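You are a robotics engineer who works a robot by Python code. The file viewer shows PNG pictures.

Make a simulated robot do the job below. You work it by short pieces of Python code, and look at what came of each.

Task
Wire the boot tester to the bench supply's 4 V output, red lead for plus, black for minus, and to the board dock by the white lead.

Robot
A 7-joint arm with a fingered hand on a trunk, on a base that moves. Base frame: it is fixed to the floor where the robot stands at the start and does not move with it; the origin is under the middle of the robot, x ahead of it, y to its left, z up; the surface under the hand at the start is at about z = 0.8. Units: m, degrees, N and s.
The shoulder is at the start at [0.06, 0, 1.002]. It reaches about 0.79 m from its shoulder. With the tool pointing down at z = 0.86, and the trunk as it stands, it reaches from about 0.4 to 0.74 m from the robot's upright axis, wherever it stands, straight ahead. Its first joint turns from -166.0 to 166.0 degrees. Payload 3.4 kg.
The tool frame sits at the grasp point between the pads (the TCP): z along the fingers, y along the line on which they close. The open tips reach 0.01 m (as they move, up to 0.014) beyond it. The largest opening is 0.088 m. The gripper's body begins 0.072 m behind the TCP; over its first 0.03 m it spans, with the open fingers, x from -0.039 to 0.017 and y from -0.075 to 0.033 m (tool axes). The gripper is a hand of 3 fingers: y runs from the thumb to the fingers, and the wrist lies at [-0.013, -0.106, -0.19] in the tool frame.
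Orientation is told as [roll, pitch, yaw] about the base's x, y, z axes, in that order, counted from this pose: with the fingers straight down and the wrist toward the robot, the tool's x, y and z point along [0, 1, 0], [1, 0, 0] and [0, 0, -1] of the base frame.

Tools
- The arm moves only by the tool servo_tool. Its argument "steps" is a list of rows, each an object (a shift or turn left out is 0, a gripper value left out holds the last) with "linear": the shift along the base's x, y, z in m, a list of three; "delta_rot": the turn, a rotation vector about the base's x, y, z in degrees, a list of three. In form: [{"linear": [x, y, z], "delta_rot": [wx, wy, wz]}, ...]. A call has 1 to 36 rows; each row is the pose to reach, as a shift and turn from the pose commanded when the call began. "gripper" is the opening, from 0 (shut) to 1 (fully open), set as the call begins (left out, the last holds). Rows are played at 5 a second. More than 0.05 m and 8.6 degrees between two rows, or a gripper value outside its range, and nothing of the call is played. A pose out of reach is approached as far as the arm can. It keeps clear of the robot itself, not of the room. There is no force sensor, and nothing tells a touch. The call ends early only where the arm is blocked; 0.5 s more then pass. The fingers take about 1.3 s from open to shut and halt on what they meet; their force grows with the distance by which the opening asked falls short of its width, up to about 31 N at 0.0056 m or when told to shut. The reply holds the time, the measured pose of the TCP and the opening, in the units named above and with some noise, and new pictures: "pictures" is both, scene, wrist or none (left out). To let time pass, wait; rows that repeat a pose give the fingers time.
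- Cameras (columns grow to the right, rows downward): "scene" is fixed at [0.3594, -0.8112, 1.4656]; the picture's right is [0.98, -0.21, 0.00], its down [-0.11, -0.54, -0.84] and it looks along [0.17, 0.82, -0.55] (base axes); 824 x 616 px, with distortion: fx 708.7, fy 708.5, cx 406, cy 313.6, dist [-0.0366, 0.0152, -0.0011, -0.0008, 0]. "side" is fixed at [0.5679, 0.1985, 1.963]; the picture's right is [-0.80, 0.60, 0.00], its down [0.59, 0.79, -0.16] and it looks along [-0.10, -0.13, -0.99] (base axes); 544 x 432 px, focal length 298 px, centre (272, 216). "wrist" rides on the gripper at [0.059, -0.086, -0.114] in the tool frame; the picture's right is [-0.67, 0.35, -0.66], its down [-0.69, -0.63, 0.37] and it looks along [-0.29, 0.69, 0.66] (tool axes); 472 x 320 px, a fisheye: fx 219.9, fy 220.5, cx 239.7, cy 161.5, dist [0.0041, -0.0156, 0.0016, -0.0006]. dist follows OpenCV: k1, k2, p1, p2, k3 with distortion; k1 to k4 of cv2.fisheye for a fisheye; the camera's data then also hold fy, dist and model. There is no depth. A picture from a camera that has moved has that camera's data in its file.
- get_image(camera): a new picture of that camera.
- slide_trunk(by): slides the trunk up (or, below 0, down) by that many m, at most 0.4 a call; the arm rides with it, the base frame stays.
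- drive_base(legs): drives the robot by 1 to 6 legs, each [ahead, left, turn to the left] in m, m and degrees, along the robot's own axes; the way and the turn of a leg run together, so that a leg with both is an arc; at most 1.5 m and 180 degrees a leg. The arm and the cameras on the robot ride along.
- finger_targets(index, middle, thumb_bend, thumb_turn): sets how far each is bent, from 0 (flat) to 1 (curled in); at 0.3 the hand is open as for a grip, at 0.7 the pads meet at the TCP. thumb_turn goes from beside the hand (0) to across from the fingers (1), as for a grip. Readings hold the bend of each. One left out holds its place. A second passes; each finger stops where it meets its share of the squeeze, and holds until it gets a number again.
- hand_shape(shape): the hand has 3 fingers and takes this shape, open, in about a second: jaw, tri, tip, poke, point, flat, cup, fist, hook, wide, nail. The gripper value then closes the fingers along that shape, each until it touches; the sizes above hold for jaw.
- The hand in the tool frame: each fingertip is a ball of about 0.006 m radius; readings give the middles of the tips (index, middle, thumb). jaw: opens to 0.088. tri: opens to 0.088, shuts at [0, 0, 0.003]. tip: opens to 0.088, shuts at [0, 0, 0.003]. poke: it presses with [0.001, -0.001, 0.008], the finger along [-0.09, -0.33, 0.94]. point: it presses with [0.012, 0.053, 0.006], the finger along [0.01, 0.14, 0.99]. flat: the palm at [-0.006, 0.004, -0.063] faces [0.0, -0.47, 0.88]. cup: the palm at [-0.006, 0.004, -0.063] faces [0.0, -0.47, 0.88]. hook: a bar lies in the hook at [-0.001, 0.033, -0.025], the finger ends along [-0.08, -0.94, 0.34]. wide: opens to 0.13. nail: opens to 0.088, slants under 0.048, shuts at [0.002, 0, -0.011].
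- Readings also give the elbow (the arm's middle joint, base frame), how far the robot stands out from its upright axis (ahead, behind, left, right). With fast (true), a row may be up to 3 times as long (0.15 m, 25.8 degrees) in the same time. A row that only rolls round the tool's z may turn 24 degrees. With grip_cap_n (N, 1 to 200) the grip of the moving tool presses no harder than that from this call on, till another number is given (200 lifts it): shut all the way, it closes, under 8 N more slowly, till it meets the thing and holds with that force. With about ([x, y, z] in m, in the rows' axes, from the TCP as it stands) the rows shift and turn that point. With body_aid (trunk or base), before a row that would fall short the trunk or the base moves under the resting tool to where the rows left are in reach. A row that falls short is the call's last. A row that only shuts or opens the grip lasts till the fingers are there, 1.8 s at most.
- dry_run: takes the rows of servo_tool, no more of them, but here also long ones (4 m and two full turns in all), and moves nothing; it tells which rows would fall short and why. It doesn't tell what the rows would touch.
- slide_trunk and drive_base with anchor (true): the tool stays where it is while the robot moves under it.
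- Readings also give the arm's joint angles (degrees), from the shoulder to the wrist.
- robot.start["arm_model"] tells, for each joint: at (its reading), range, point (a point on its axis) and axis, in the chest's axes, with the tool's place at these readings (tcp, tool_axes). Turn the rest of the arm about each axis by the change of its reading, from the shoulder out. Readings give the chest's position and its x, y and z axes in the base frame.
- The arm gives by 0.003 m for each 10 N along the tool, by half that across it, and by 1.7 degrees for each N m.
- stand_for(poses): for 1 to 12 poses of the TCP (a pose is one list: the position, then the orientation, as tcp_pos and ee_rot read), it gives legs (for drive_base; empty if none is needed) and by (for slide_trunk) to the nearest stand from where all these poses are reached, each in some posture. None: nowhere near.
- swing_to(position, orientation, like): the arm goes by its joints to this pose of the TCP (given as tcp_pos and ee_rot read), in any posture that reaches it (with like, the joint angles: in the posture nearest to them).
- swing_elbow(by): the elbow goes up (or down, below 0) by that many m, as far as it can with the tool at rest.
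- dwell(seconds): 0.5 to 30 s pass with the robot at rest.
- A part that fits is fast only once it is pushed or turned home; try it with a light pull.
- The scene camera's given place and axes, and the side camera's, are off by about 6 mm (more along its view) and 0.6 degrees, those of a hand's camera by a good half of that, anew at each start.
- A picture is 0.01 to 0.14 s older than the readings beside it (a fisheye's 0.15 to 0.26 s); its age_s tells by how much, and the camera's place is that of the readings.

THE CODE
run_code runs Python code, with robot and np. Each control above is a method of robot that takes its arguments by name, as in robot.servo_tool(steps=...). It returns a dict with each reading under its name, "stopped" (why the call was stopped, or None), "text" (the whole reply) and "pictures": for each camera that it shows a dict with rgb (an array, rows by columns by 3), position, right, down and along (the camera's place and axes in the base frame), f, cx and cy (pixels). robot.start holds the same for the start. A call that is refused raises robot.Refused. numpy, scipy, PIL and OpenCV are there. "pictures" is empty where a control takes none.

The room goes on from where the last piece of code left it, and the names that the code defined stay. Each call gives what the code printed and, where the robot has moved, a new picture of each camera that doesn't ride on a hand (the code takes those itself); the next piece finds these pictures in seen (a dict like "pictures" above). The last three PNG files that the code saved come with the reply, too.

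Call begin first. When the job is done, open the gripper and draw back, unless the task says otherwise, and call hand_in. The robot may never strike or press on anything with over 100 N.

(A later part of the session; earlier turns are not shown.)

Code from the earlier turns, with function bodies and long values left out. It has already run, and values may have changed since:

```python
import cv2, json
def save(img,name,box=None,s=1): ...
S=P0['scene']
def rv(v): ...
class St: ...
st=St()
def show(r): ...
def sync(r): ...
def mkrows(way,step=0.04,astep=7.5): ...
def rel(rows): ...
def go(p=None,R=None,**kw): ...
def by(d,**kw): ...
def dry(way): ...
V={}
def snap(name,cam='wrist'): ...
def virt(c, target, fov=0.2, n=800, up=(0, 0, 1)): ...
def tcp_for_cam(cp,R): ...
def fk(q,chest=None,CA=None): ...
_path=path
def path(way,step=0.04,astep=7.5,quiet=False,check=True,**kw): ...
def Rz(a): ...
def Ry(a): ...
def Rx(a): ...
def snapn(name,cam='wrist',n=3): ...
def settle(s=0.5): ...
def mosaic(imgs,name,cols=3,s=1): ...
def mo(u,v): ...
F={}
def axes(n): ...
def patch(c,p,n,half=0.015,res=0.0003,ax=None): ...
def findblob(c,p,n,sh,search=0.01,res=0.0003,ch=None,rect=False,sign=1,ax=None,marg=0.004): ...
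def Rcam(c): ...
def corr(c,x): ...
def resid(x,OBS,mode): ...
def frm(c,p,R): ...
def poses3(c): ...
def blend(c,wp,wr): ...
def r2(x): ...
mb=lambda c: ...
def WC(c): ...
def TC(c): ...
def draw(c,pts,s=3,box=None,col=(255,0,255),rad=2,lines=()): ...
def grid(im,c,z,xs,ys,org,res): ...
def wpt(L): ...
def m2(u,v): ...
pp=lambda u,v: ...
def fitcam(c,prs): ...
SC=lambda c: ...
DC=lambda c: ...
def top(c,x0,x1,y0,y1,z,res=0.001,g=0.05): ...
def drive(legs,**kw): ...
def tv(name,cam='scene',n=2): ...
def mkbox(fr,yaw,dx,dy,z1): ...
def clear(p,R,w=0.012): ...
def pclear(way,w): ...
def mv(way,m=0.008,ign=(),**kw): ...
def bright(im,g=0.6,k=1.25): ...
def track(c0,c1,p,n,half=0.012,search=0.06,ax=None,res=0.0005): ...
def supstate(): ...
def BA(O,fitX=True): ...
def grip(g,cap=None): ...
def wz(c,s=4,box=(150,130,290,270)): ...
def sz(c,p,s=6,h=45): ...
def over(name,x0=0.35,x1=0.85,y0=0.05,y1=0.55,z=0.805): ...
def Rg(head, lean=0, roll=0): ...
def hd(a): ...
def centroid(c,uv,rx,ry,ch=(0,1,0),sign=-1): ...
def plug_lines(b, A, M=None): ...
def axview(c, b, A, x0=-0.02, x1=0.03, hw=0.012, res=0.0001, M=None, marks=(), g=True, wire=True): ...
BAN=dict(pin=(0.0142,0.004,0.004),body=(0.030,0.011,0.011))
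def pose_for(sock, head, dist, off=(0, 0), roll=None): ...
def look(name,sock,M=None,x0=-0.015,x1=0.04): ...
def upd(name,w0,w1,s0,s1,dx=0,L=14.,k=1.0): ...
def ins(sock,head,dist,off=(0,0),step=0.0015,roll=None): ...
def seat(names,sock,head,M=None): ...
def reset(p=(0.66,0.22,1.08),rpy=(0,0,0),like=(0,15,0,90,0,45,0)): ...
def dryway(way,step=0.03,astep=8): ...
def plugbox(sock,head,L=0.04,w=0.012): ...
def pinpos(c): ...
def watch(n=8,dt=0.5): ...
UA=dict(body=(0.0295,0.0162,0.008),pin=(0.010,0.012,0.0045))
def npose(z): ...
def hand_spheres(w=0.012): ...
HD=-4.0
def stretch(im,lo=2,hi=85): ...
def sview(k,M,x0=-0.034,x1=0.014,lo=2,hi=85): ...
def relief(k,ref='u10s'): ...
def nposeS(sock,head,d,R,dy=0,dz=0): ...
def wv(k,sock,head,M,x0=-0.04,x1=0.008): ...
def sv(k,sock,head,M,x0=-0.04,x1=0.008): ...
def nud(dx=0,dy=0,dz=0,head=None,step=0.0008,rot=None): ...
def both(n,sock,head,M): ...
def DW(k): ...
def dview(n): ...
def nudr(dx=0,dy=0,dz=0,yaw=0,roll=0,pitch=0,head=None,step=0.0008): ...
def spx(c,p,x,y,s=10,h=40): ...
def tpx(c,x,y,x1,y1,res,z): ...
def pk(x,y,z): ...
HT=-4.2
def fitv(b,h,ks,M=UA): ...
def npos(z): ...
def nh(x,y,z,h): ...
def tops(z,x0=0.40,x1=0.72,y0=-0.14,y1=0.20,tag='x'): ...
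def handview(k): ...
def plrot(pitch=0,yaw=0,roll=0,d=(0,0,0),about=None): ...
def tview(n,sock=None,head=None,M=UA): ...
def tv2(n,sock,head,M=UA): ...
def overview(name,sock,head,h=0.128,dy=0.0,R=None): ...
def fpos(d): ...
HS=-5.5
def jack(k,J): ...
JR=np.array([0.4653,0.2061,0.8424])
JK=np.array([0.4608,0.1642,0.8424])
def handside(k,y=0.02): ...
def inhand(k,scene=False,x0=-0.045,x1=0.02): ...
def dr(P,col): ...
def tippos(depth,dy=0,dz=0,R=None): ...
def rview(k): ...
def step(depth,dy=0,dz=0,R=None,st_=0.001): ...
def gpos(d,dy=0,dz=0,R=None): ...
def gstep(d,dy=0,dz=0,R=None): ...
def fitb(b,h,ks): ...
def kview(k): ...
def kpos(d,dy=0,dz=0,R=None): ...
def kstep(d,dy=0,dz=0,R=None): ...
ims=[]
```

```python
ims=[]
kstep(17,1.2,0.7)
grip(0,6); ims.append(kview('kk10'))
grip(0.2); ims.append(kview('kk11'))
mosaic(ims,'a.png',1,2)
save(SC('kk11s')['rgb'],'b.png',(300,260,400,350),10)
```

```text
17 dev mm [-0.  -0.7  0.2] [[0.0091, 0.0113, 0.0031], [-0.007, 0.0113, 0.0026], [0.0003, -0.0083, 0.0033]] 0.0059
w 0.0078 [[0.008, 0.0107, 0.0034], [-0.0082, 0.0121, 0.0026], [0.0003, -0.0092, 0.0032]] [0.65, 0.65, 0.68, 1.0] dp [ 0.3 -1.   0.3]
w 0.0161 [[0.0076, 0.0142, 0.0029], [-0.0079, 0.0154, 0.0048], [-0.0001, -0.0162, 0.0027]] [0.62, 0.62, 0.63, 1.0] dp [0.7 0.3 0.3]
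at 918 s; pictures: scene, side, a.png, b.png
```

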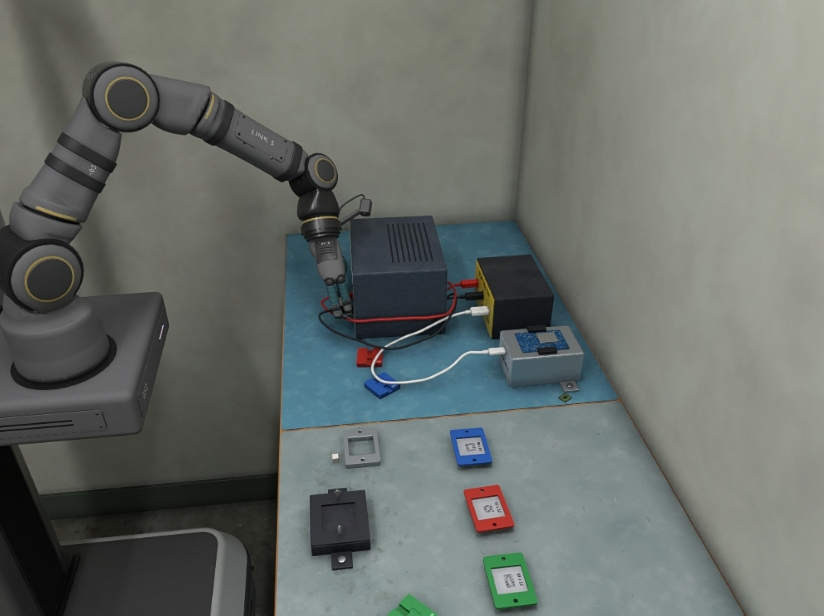

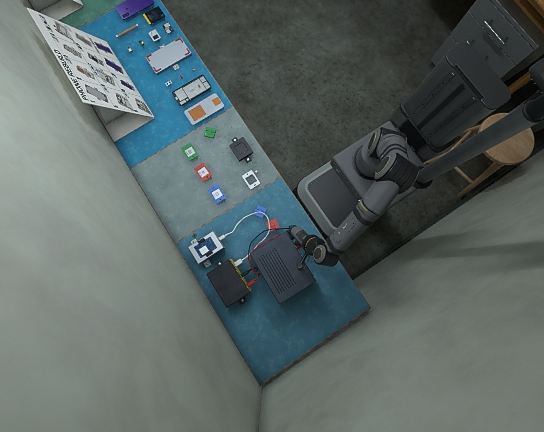

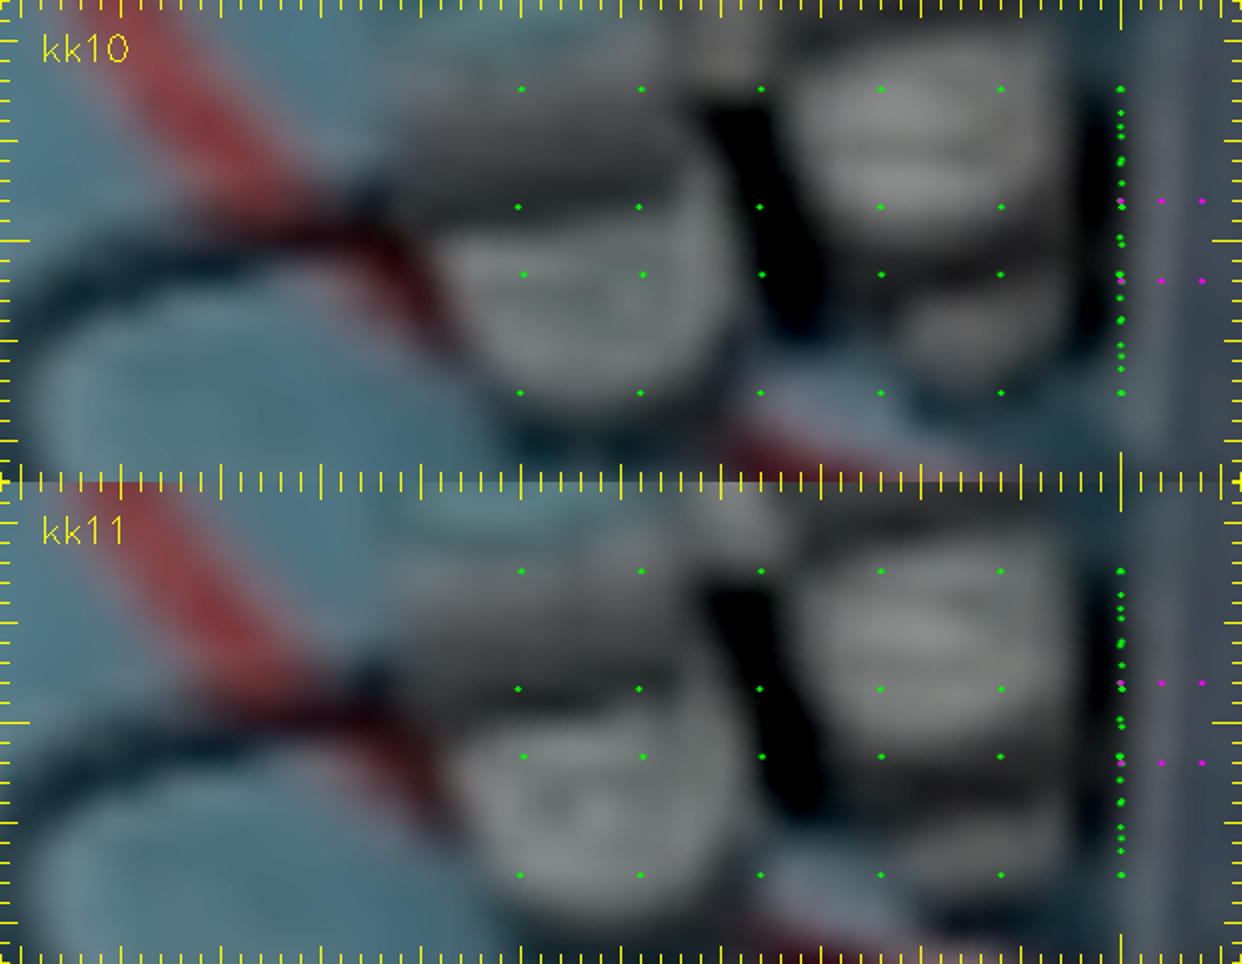

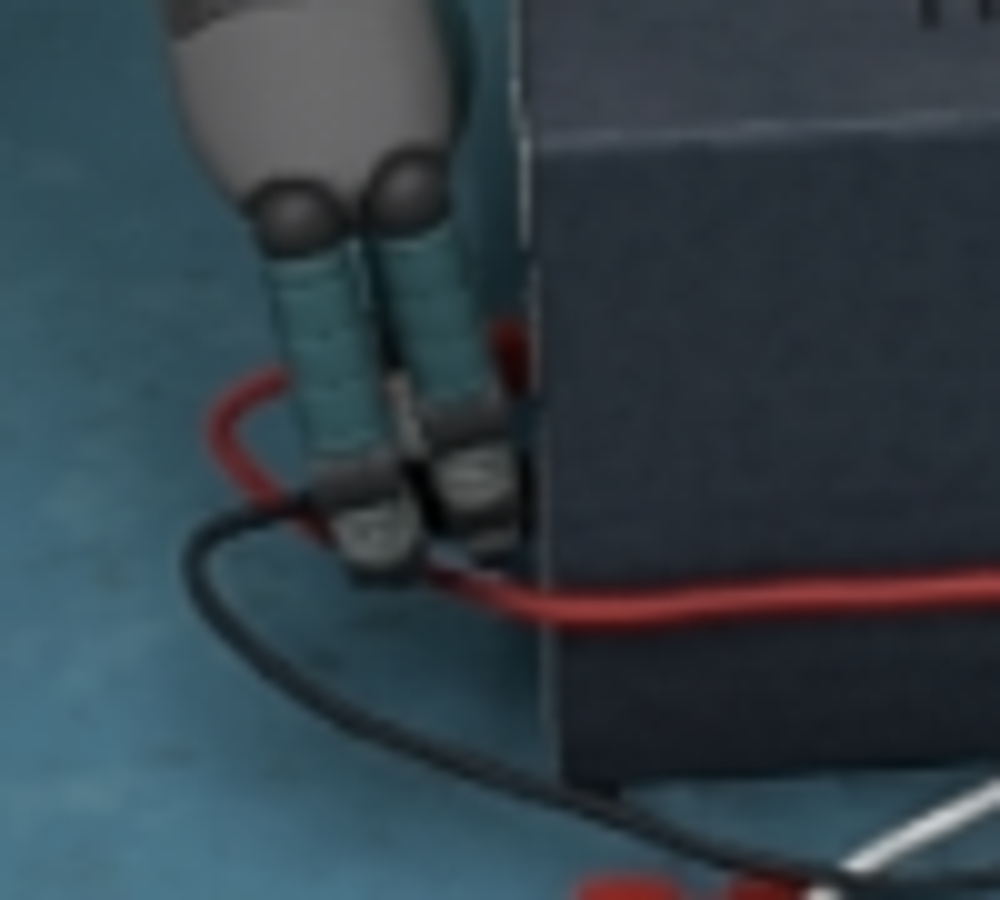

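```python
grip(0.25)
p0=st.p.copy()
_path([(p0+Rz(HS)@np.array([-0.003,0,0.012]),st.R),(p0+Rz(HS)@np.array([-0.006,0,0.03]),st.R)],step=0.003,quiet=True); settle()
mosaic([kview('kk12'),rview('rr12')],'a.png',1,2)
save(SC('kk12s')['rgb'],'b.png',(300,260,400,350),10)
```

```text
w 0.0199 [[0.0088, 0.0162, 0.0035], [-0.0073, 0.0157, 0.0041], [-0.0004, -0.0176, 0.0027]] [0.6, 0.6, 0.62, 1.0] dp [0.7 0.3 0.3]
Traceback (most recent call last):
  File "code199", line 4, in <module>
    mosaic([kview('kk12'),rview('rr12')],'a.png',1,2)
    ~~~~~~^^^^^^^^^^^^^^^^^^^^^^^^^^^^^^^^^^^^^^^^^^^
  File "code8", line 11, in mosaic
    for i,im in enumerate(imgs): M[(i//cols)*h:(i//cols)*h+im.shape[0],(i%cols)*w:(i%cols)*w+im.shape[1]]=im
                                 ~^^^^^^^^^^^^^^^^^^^^^^^^^^^^^^^^^^^^^^^^^^^^^^^^^^^^^^^^^^^^^^^^^^^^^^^
ValueError: could not broadcast input array from shape (482,641,3) into shape (241,621,3)
at 923 s; pictures: scene, side
```

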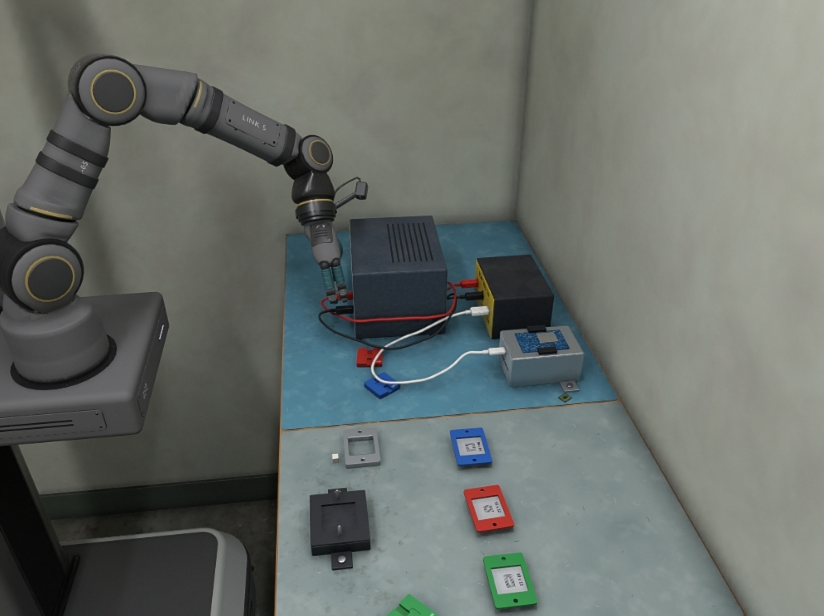

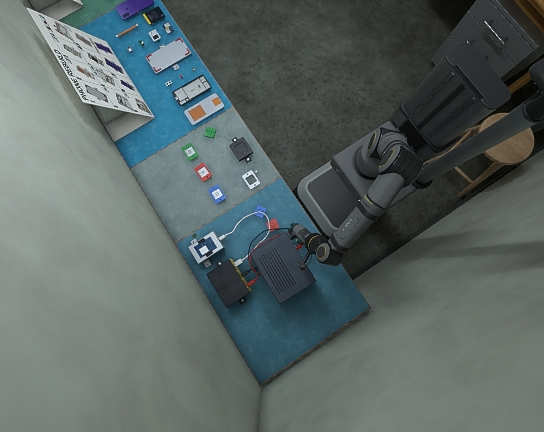

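```python
p0=st.p.copy()
_path([(p0+Rz(HS)@np.array([-0.015,0,0.035]),st.R),(p0+Rz(HS)@np.array([-0.09,0.0,0.035]),st.R)],step=0.012,quiet=True); settle()
snapn('fin1','wrist',6); snapn('fin1s','scene',8)
print(WC('fin1')['position'],st.p)
ims=[axview(SC('fin1s'),J,Rz(HS),-0.046,0.010,0.012,M=BAN)[0] for J in (JK,JR)]
mosaic(ims,'a.png',1,2)
save(WC('fin1')['rgb'],'b.png',None,3)
```

```text
[0.397  0.2603 1.0375] [0.3481 0.1775 0.9113]
at 926 s; pictures: scene, side, a.png, b.png
```

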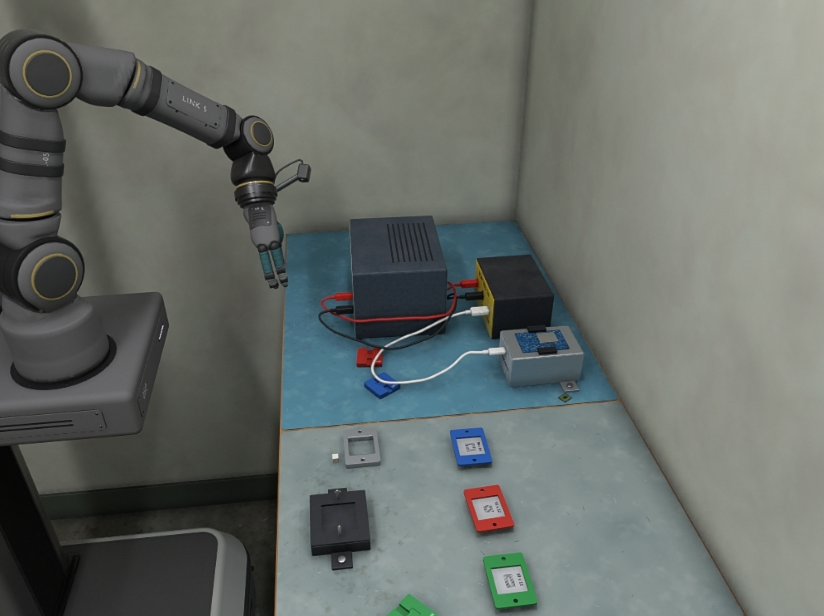

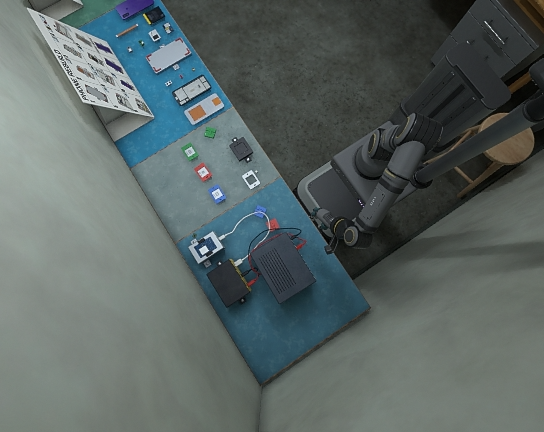

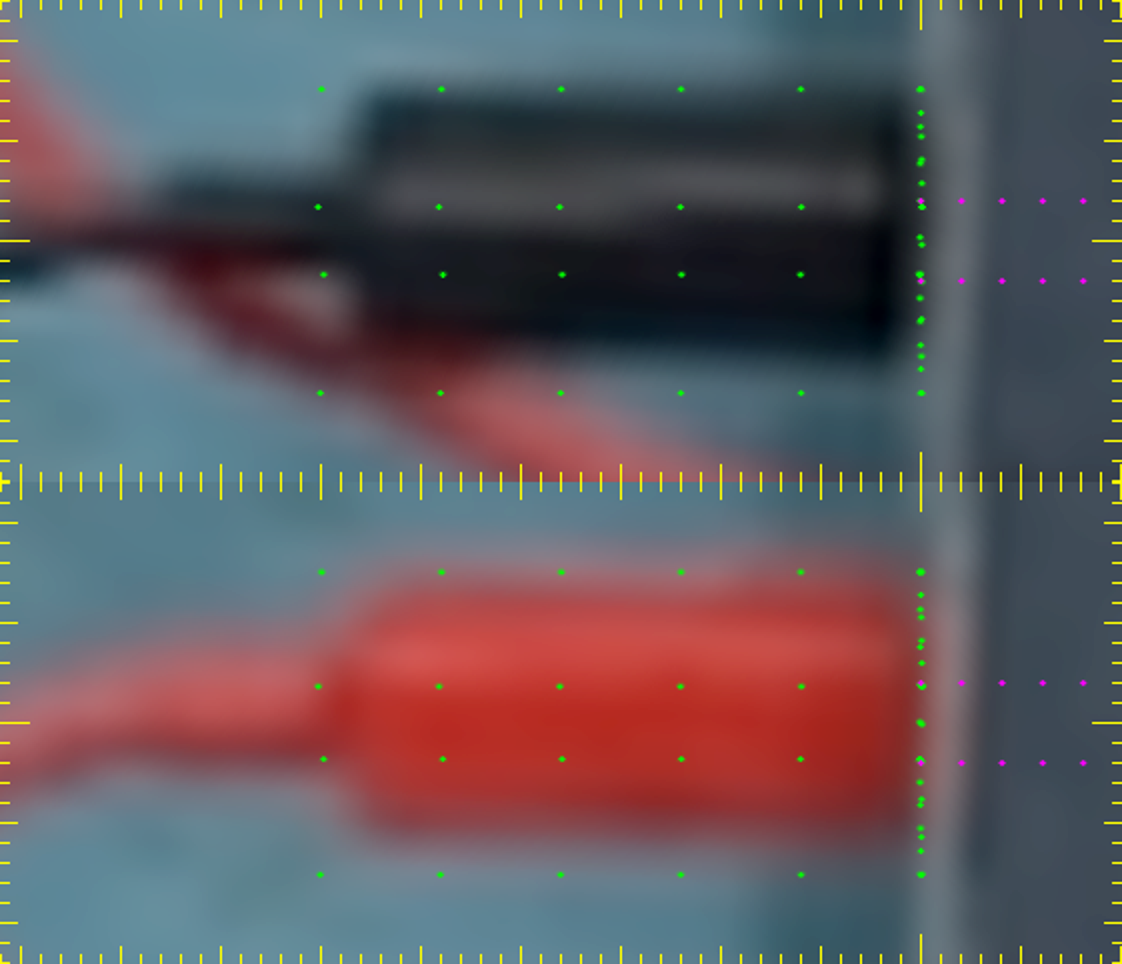

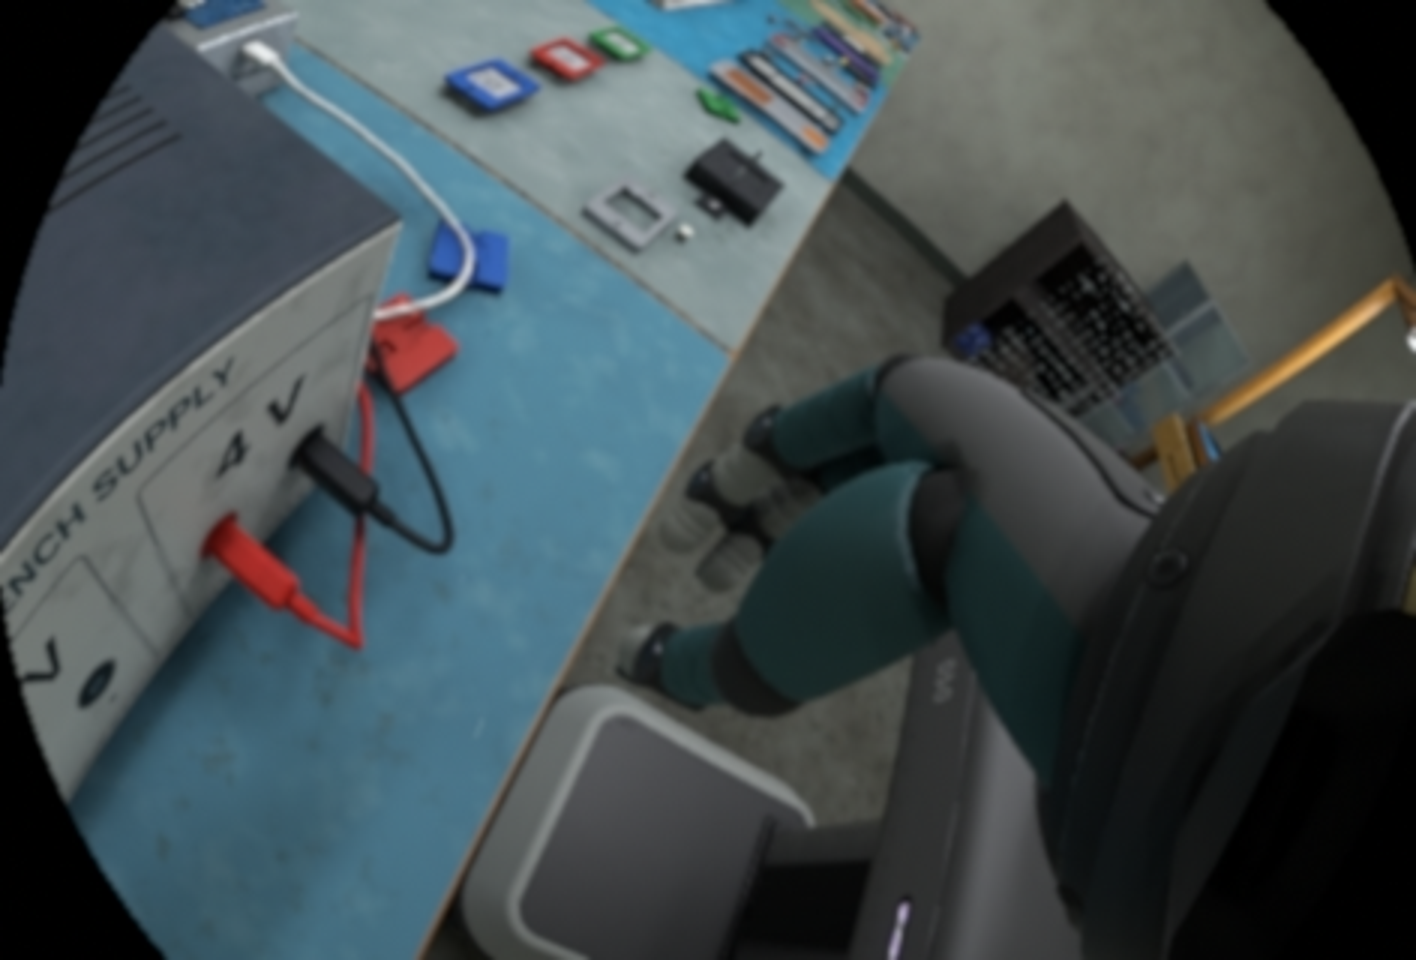

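```python
supstate()
print({k:np.round(v['p'],4).tolist() for k,v in F.items() if 'p' in v})
c=SC('fin1s')
ims=[]
for k,M,H in (('tr',BAN,HT),('tk',BAN,HT),('tusb',UA,HT)):
    ims.append(axview(c,F[k]['p'],Rz(H),-0.046,0.010,0.012,M=M)[0])
mosaic(ims,'a.png',1,2)
save(c['rgb'],'b.png',(300,240,600,420),4.5)
print(list(S.keys())[-80:] if isinstance(S,dict) else type(S))
```

```text
FR (array([-0.0487, -0.0764, -0.    ]), 0.9755475521087646) FL (array([-0.0372, -0.001 , -0.    ]), 0.9614203572273254) BR (array([-0.0397, -0.0014, -0.    ]), 0.9769414067268372)
{'chip': [0.7169, -0.0702, 0.802], 'dock': [0.6701, 0.004, 0.8426], 'tusb': [0.6779, 0.1171, 0.8428], 's4r': [0.5047, 0.2054, 0.8424], 's4k': [0.5007, 0.1635, 0.8422], 's12r': [0.5145, 0.3072, 0.8418], 's12k': [0.5104, 0.2651, 0.8421], 'bh1': [0.576, -0.1251, 0.8127], 'bh2': [0.574, -0.1789, 0.8042], 'fh1': [0.4333, -0.0917, 0.809], 'fh2': [0.4293, -0.1457, 0.8085], 'tr': [0.6845, 0.2057, 0.8424], 'tk': [0.6815, 0.1639, 0.8428]}
['position', 'right', 'down', 'along', 'f', 'cx', 'cy', 'fy', 'dist', 'model', 'age_s', 'rgb']
at 926 s; pictures: a.png, b.png
```

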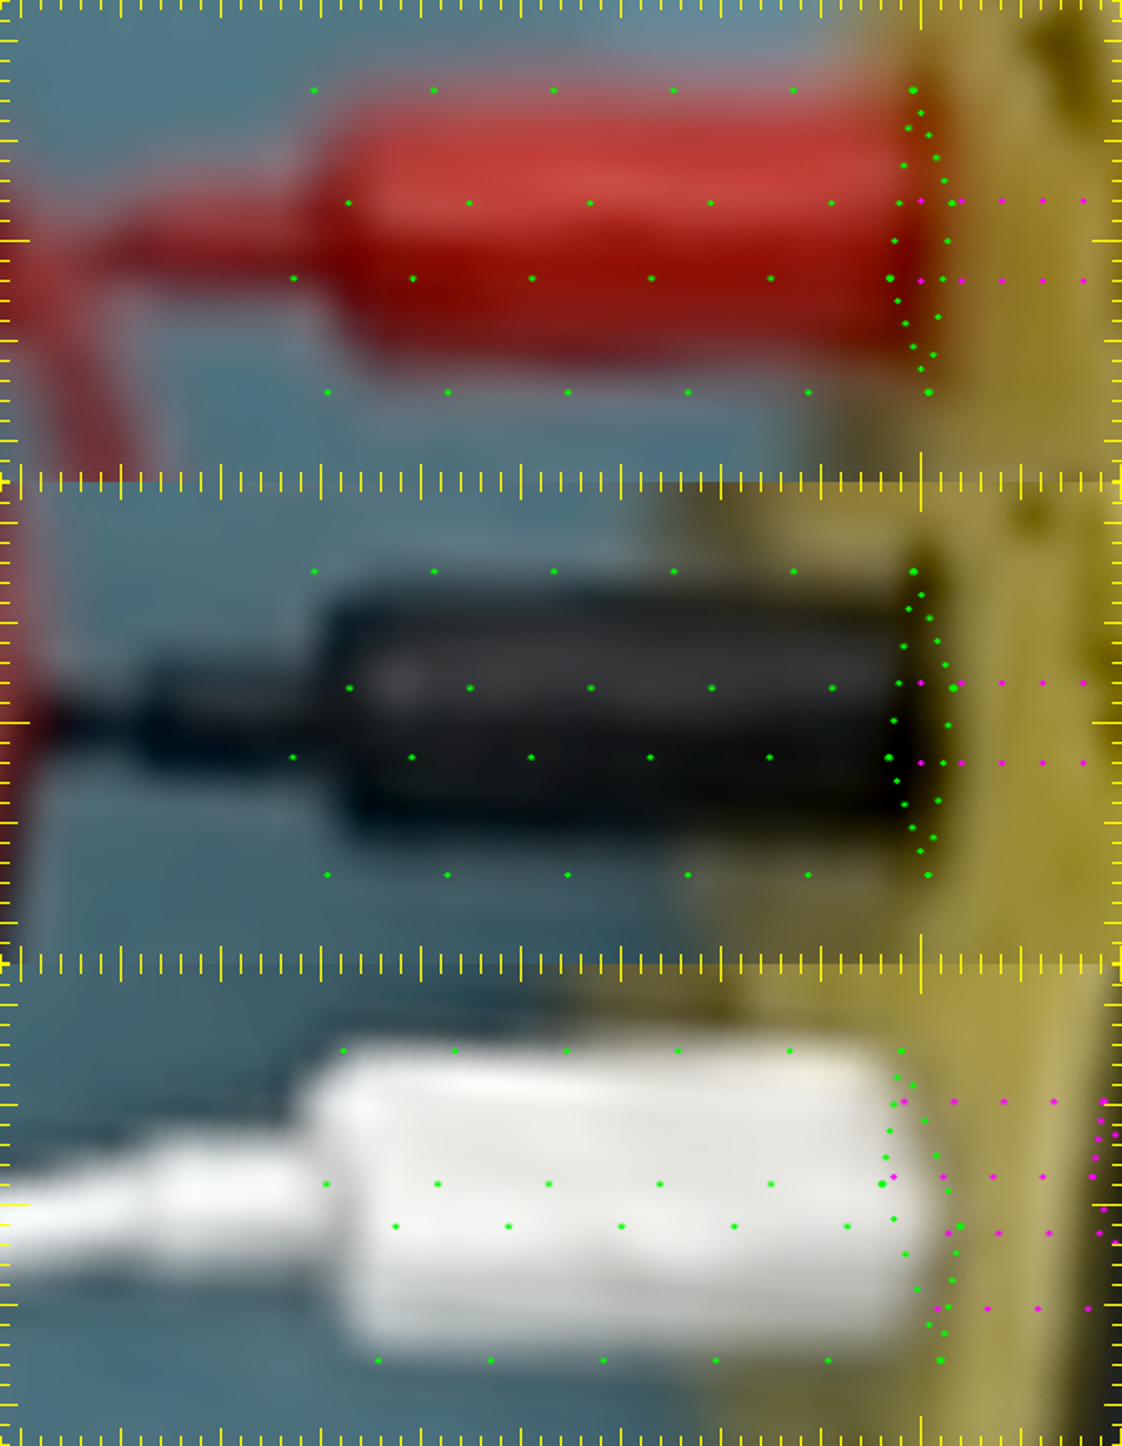

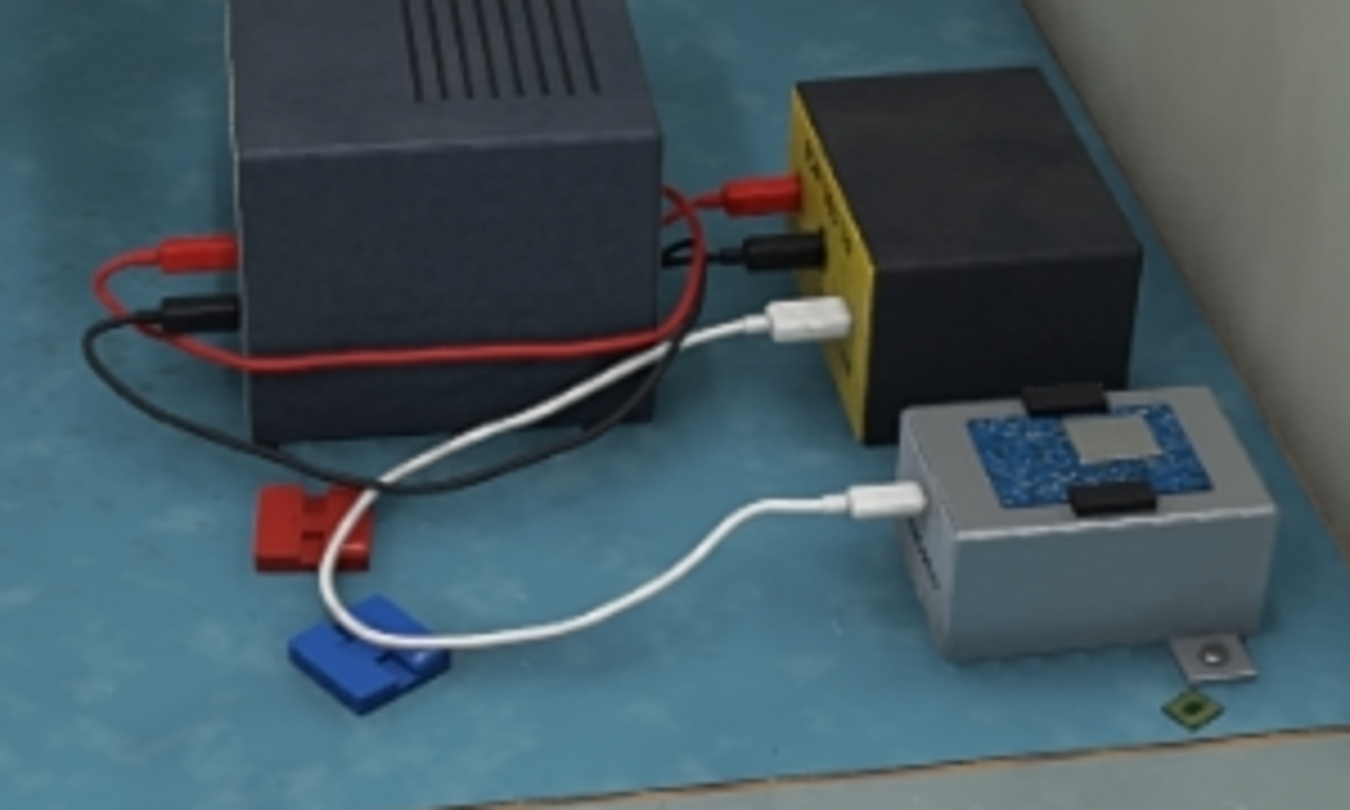

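```python
names=[k for k,v in V.items() if isinstance(v,dict) and 'rgb' in v and v['rgb'].shape[:2]==(616,824)]
print(len(names))
cf=SC('fin1s')
def shift(c,J,H,L):
    A=Rz(H); a=A[:,0]; o=np.array(cf['position']); n=o-J; n-=a*(n@a); n/=np.linalg.norm(n); up=np.cross(n,a)
    cen=J-a*L
    t=patch(cf,cen,None,(0.007,0.009),0.0001,ax=(a,-up)).astype(np.float32)
    b=patch(c,cen,None,(0.013,0.011),0.0001,ax=(a,-up)).astype(np.float32)
    m=cv2.matchTemplate(b,t,cv2.TM_CCOEFF_NORMED); iy,ix=np.unravel_index(m.argmax(),m.shape); cy,cx=(np.array(m.shape)-1)/2
    return (ix-cx)*0.1,(iy-cy)*0.1,m.max()
for k in names:
    c=SC(k); out=[]
    for key,H,L in (('tr',HT,0.028),('tk',HT,0.028),('tusb',HT,0.028),('dock',HD,0.024)):
        x,y,q=shift(c,F[key]['p'],H,L); out.append('%5.1f %4.1f'%(x,y) if q>0.9 else '     -    ')
    if any('.' in o for o in out): print('%-10s'%k,' | '.join(out))
```

```text
170
s_1          0.0  0.0 |   0.0  0.0 |   0.0  0.0 |   0.0  0.0
c1s         -0.2 -0.2 |      -     |      -     |      -    
c2s         -0.2 -0.4 |   0.1  0.4 |      -     |      -    
w3s             -     |   0.1  0.4 |      -     |      -    
s5          -0.1 -0.4 |   0.1  0.4 |      -     |      -    
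u6s         -1.7 -0.3 |      -     |      -     |      -    
u8s          0.0 -0.4 |   0.1  0.4 |      -     |      -    
u8bs         0.0 -0.4 |   0.1  0.4 |      -     |      -    
u9s          0.0 -0.4 |   0.2  0.4 |      -     |      -    
u10s        -0.1 -0.4 |   0.2  0.4 |      -     |      -    
u11s        -0.1 -0.3 |   0.2  0.4 |      -     |      -    
u12s        -0.2 -0.4 |   0.2  0.3 |      -     |      -    
u13s        -0.1 -0.4 |   0.2  0.4 |      -     |      -    
u29s        -1.4 -0.2 |      -     |      -     |      -    
u30s        -1.5 -0.2 |      -     |      -     |      -    
u31s        -0.7 -0.3 |  -0.4  0.5 |      -     |      -    
u32s        -0.2 -0.4 |   0.2  0.3 |      -     |   0.0  1.0
a1s         -0.2 -0.4 |   0.1  0.3 |      -     |      -    
a9s         -0.2 -0.4 |   0.1  0.3 |      -     |   0.0  0.9
a10s        -0.2 -0.4 |   0.1  0.3 |      -     |   0.0  0.9
a11s        -0.2 -0.4 |   0.1  0.3 |      -     |   0.0  0.9
a13s        -0.2 -0.4 |   0.1  0.3 |      -     |   0.0  0.9
a14s        -0.2 -0.4 |   0.1  0.3 |      -     |   0.0  0.9
a16s        -0.2 -0.4 |   0.1  0.4 |      -     |   0.0  0.8
a17s            -     |      -     |      -     |  -0.1  0.6
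a18s            -     |      -     |      -     |  -0.1  0.5
a19s            -     |      -     |      -     |   0.0  0.4
a20s            -     |      -     |      -     |   0.0  0.4
a21s            -     |      -     |      -     |   0.0  0.4
a22s        -1.4 -0.3 |      -     |      -     |   0.0  0.4
a23s        -1.0 -0.3 |      -     |      -     |   0.0  0.4
a24s        -1.1 -0.3 |      -     |      -     |   0.0  0.4
a25s        -1.1 -0.3 |      -     |      -     |   0.0  0.3
a26s        -0.5 -0.3 |      -     |      -     |   0.0  0.3
a27s        -0.2 -0.4 |      -     |      -     |   0.0  0.3
a28s        -0.2 -0.3 |  -0.4  0.3 |      -     |   0.1  0.3
a29s        -0.2 -0.3 |  -0.2  0.3 |      -     |   0.1  0.3
a30s        -0.2 -0.3 |  -0.1  0.3 |      -     |   0.1  0.3
a31s        -0.1 -0.3 |   0.3  0.3 |      -     |   0.1  0.3
a32s        -0.2 -0.3 |   0.0  0.3 |      -     |   0.0  0.3
a33s        -0.2 -0.3 |  -0.2  0.3 |      -     |   0.1  0.3
a34s        -0.1 -0.3 |   0.2 -1.0 |      -     |   0.1  0.3
a35s        -0.3 -0.3 |   0.1 -0.7 |  -0.2 -0.1 |   0.1  0.3
a36s            -     |      -     |      -     |   0.1  0.2
a37s            -     |      -     |      -     |   0.0  0.2
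r1s         -0.2 -0.4 |   0.1 -0.3 |  -0.2 -0.8 |   0.0  0.1
r3s         -0.3 -0.4 |   0.0 -0.4 |  -0.2 -0.8 |   0.0  0.1
r4s         -0.3 -0.4 |   0.1 -0.3 |  -0.2 -0.8 |   0.0  0.1
r7s         -0.2 -0.5 |   0.1 -0.3 |  -0.3 -0.8 |   0.0  0.1
r8s         -0.2 -0.4 |   0.1 -0.2 |  -0.2 -0.8 |  -0.1  0.2
r9s             -     |      -     |      -     |   0.0  0.2
r11s        -0.9 -0.2 |   0.2 -0.2 |  -0.2 -0.9 |  -0.1  0.1
r20s        -0.2  0.3 |   0.2 -0.2 |  -0.2 -0.9 |  -0.1  0.1
r21s        -0.4  0.3 |   0.2 -0.2 |  -0.2 -0.9 |   0.0  0.1
r22s         0.0  0.0 |   0.1 -0.2 |  -0.1 -0.7 |   0.0  0.1
r23s         0.8  0.0 |   0.7 -0.3 |  -0.1 -0.7 |  -0.1  0.1
r24s         0.8  0.0 |   0.6 -0.2 |  -0.1 -0.7 |   0.0  0.1
r25s         0.0  0.0 |   0.2 -0.2 |  -0.1 -0.6 |   0.0  0.1
r26s         0.0  0.0 |   0.2 -0.2 |  -0.2 -0.5 |   0.0  0.1
r27s         0.0  0.0 |   0.2 -0.2 |  -0.2 -0.5 |   0.0  0.1
r28s         0.0  0.1 |   0.2 -0.2 |  -0.2 -0.5 |   0.0  0.1
r29s         0.0  0.1 |   0.2 -0.2 |  -0.2 -0.5 |   0.0  0.1
r30s         0.0  0.1 |   0.2 -0.2 |  -0.2 -0.5 |   0.0  0.1
r31s         0.0  0.0 |   0.2 -0.2 |  -0.2 -0.5 |   0.0  0.1
r32s         0.0  0.0 |   0.2 -0.2 |  -0.2 -0.5 |   0.0  0.1
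r33s         0.0  0.0 |   0.2 -0.2 |  -0.2 -0.5 |   0.0  0.1
r34s         0.0  0.0 |   0.2 -0.2 |  -0.2 -0.5 |   0.0  0.1
r35s         0.0  0.0 |   0.2 -0.2 |  -0.1 -0.5 |   0.0  0.1
r36s         0.0  0.0 |   0.2 -0.2 |  -0.2 -0.5 |   0.0  0.1
r37s         0.0  0.0 |   0.2 -0.2 |  -0.2 -0.5 |   0.0  0.1
r38s         0.0  0.0 |   0.2 -0.2 |  -0.2 -0.5 |   0.0  0.1
r39s         0.0  0.0 |   0.2 -0.2 |  -0.2 -0.5 |   0.0  0.1
r40s         0.0  0.0 |   0.2 -0.2 |  -0.1 -0.5 |   0.0  0.1
r41s         0.0  0.0 |   0.2 -0.2 |  -0.2 -0.5 |   0.0  0.1
r42s         0.0  0.0 |   0.2 -0.2 |  -0.2 -0.5 |   0.0  0.1
r43s         0.0  0.0 |   0.2 -0.2 |  -0.2 -0.5 |   0.0  0.1
r44s         0.0  0.0 |   0.2 -0.2 |  -0.2 -0.5 |   0.0  0.1
r45s         0.0  0.0 |   0.2 -0.2 |  -0.2 -0.5 |   0.0  0.1
b1s          0.0  0.0 |   0.2 -0.2 |  -0.2 -0.5 |   0.0  0.1
b3s          0.0  0.0 |   0.2 -0.2 |  -0.2 -0.5 |   0.0  0.1
b4s          0.0  0.0 |   0.1 -0.3 |  -0.2 -0.5 |   0.0  0.1
b5s             -     |   0.0 -0.3 |  -0.1 -0.6 |  -0.1  0.1
b6s          0.0  0.0 |  -0.1  0.1 |      -     |   0.0  0.0
b7s          0.0  0.0 |   0.0 -0.1 |   0.0 -0.2 |   0.0  0.0
b9s          0.0  0.0 |   0.0  0.0 |   0.0 -0.2 |   0.0  0.0
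b10s         0.0  0.0 |   0.0  0.0 |  -0.1 -0.2 |   0.0  0.0
b11s         0.0  0.0 |   0.0  0.0 |  -0.1 -0.1 |   0.0  0.0
b12s         0.0  0.0 |   0.0  0.0 |   0.0 -0.1 |   0.0  0.0
b13s         0.0  0.0 |   0.0  0.0 |   0.0 -0.1 |   0.0  0.0
b14s         0.0  0.0 |   0.0  0.0 |   0.0 -0.1 |   0.0  0.0
b15s         0.0  0.0 |   0.0  0.0 |   0.0  0.0 |   0.0  0.0
b16s         0.0  0.0 |   0.0  0.0 |   0.0  0.0 |   0.0  0.0
kk0s         0.0  0.0 |   0.0  0.0 |   0.0  0.0 |   0.0  0.0
kk1s         0.0  0.0 |   0.0  0.0 |   0.0  0.0 |   0.0  0.0
kk2s         0.0  0.0 |   0.0  0.0 |   0.0  0.0 |   0.0  0.0
kk3s         0.0  0.0 |   0.0  0.0 |   0.0  0.0 |   0.0  0.0
kk4s         0.0  0.0 |   0.0  0.0 |   0.0  0.0 |   0.0  0.0
kk5s         0.0  0.0 |   0.0  0.0 |   0.0  0.0 |   0.0  0.0
kk6s         0.0  0.0 |   0.0  0.0 |   0.0  0.0 |   0.0  0.0
kk7s         0.0  0.0 |   0.0  0.0 |   0.0  0.0 |   0.0  0.0
kk8s         0.0  0.0 |   0.0  0.0 |   0.0  0.0 |   0.0  0.0
kk9s         0.0  0.0 |   0.0  0.0 |   0.0  0.0 |   0.0  0.0
kk10s        0.0  0.0 |   0.0  0.0 |   0.0  0.0 |   0.0  0.0
kk11s        0.0  0.0 |   0.0  0.0 |   0.0  0.0 |   0.0  0.0
kk12s        0.0  0.0 |   0.0  0.0 |   0.0  0.0 |   0.0  0.0
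rr12s        0.0  0.0 |   0.0  0.0 |   0.0  0.0 |   0.0  0.0
fin1s        0.0  0.0 |   0.0  0.0 |   0.0  0.0 |   0.0  0.0
at 926 s; pictures: none, as the robot has not moved
```

```python
mv([(st.p+[0,0,0.09],st.R)],step=0.02); settle()
grip(1.0)
r=robot.dwell(seconds=6)
snapn('fin2s','scene',8); snapn('fin2d','side',6)
c=SC('fin2s')
for key,J,H,L in (('tr',F['tr']['p'],HT,0.028),('tk',F['tk']['p'],HT,0.028),('tusb',F['tusb']['p'],HT,0.028),('dock',F['dock']['p'],HD,0.024),('JR',JR,HS,0.028),('JK',JK,HS,0.028)):
    print(key,np.round(shift(c,J,H,L),2))
a=V['S0']['rgb'] if 'S0' in V else robot.start['pictures']['scene']['rgb']
mosaic([a[200:616,260:700],V['fin2s']['rgb'][200:616,260:700]],'a.png',2,1.65)
sd=robot.start['pictures'].get('side')
if sd is not None: mosaic([sd['rgb'][0:340,90:380],V['fin2d']['rgb'][0:340,90:380]],'b.png',2,2.5)
print(r['tcp_pos'],r['gripper_width'])
```

```text
t 927.5 p [0.3489, 0.1782, 1.0003] rot [8.1, 0.2, -96.9] w 0.0199 q [-47.1, 2.5, -14.6, 107.2, -32.9, 88.6, 134.6] stop None
w 0.083 [[0.0077, 0.0492, 0.0026], [-0.008, 0.0498, 0.0029], [0.0002, -0.0493, 0.0011]] [0.3, 0.3, 0.34, 0.98] dp [ 0.9  0.8 -1.1]
tr [0. 0. 1.]
tk [0. 0. 1.]
tusb [0. 0. 1.]
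dock [0. 0. 1.]
JR [0.   0.   0.99]
JK [0. 0. 1.]
[0.349, 0.1783, 1.0002] 0.083
at 940 s; pictures: scene, side, a.png, b.png
```

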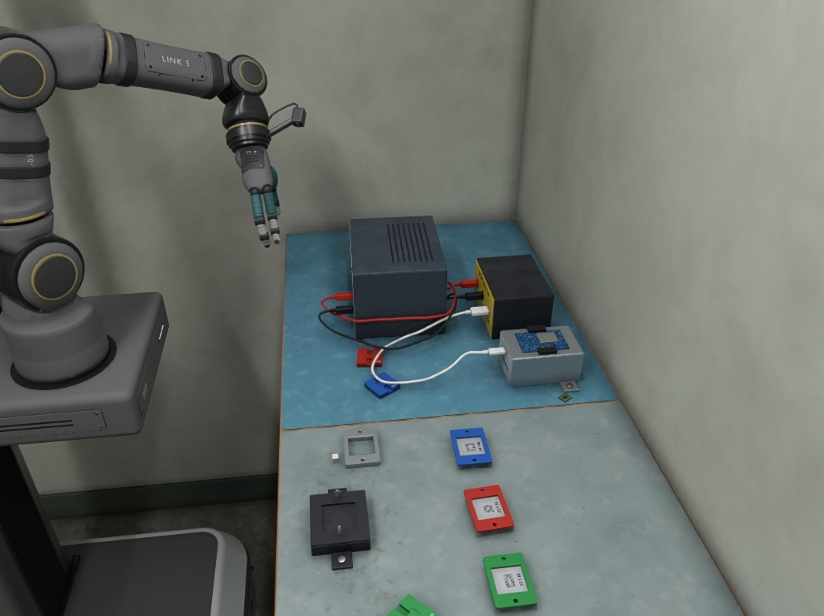

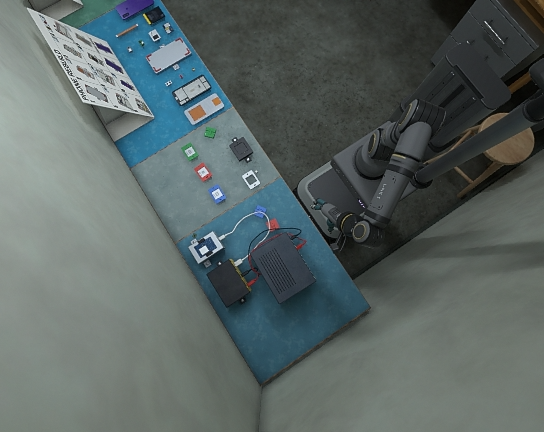

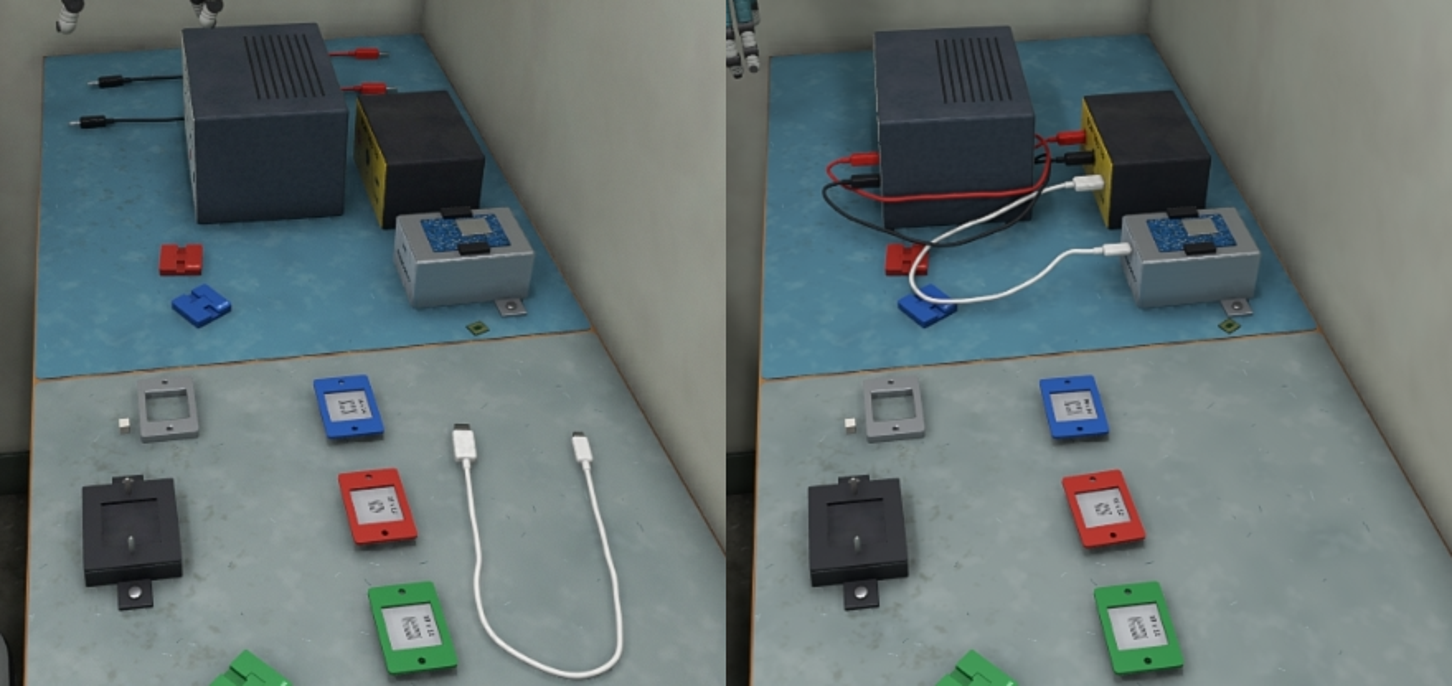

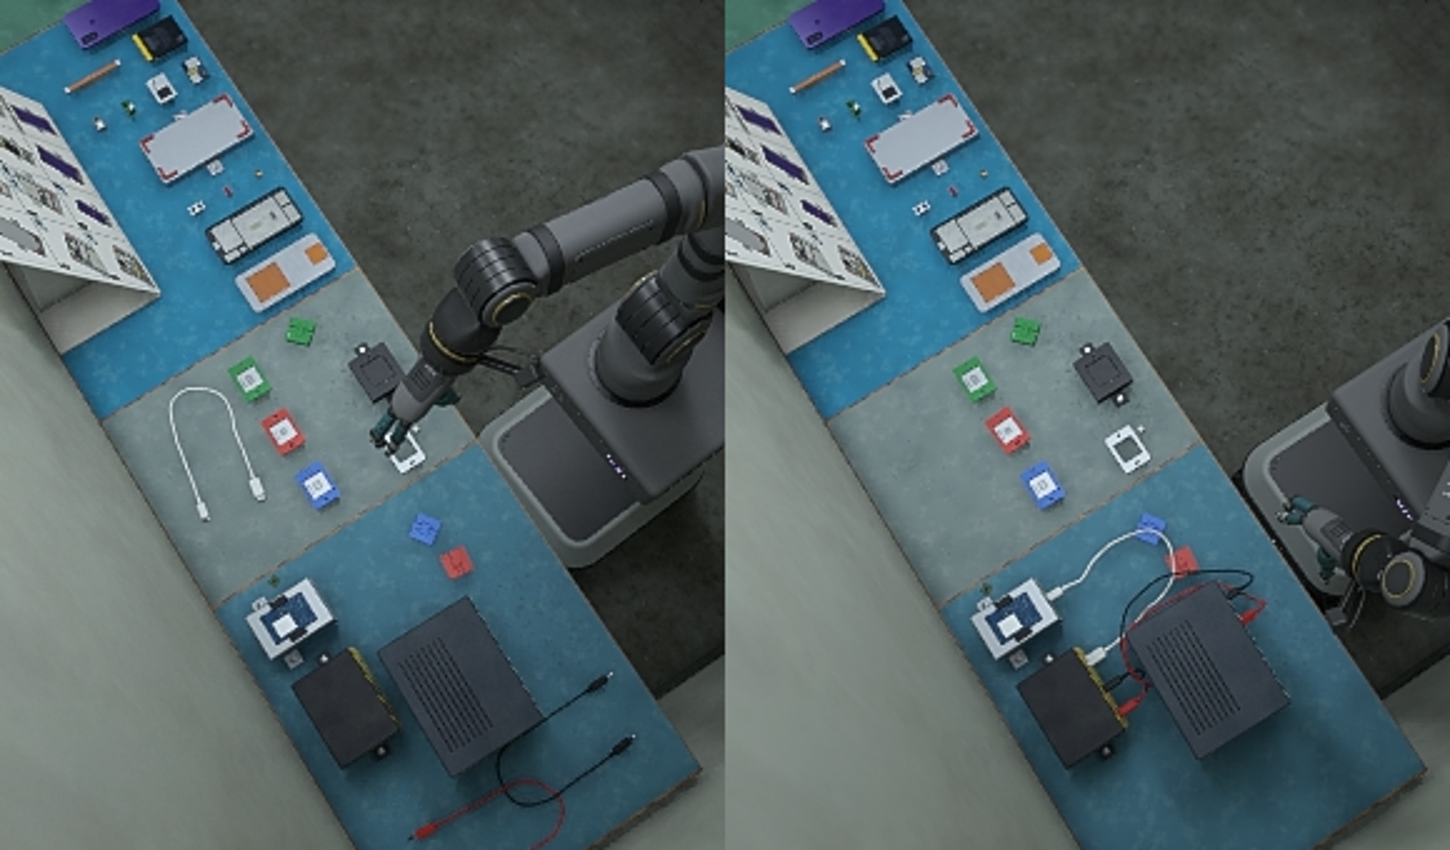

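```python
ims=[]
for k in ('S0','fin2s'):
    ims.append(np.ascontiguousarray(bright(patch(SC(k),np.array([0.729,-0.068,0.802]),'z',0.035,0.00015))))
mosaic(ims,'a.png',2,1.5)
for p in ([0.517,0.335,0.922],[0.649,0.126,0.803]):
    print(track(SC('S0'),SC('fin2s'),p,'z',search=0.05))
print(track(SC('S0'),SC('fin2s'),[0.5,0.139,0.803],'z',search=0.05))
```

```text
(array([-0.0366, -0.0006, -0.    ]), 0.9398999214172363)
(array([-0.0397, -0.0014, -0.    ]), 0.9763107299804688)
(array([-0.0474,  0.0407,  0.    ]), 0.8526959419250488)
at 940 s; pictures: a.png
```

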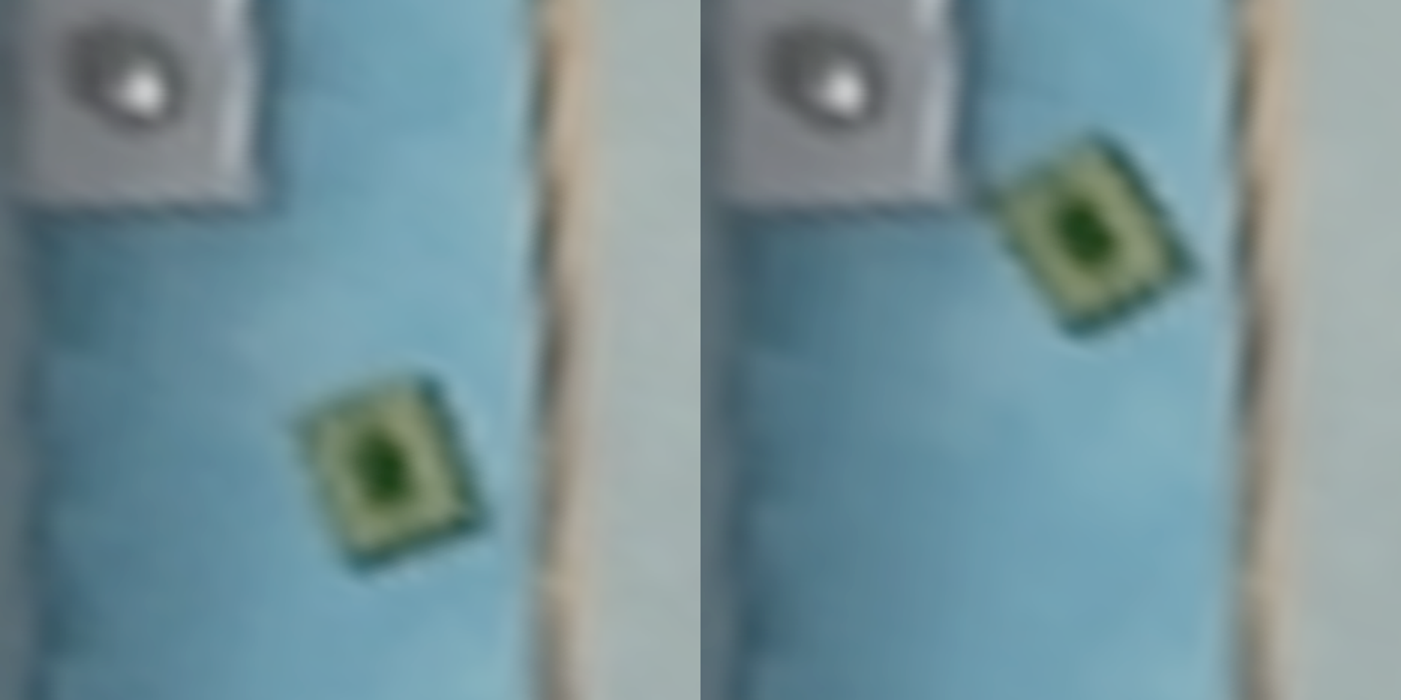

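Request:
hand_in()

```text
Handed in.
```

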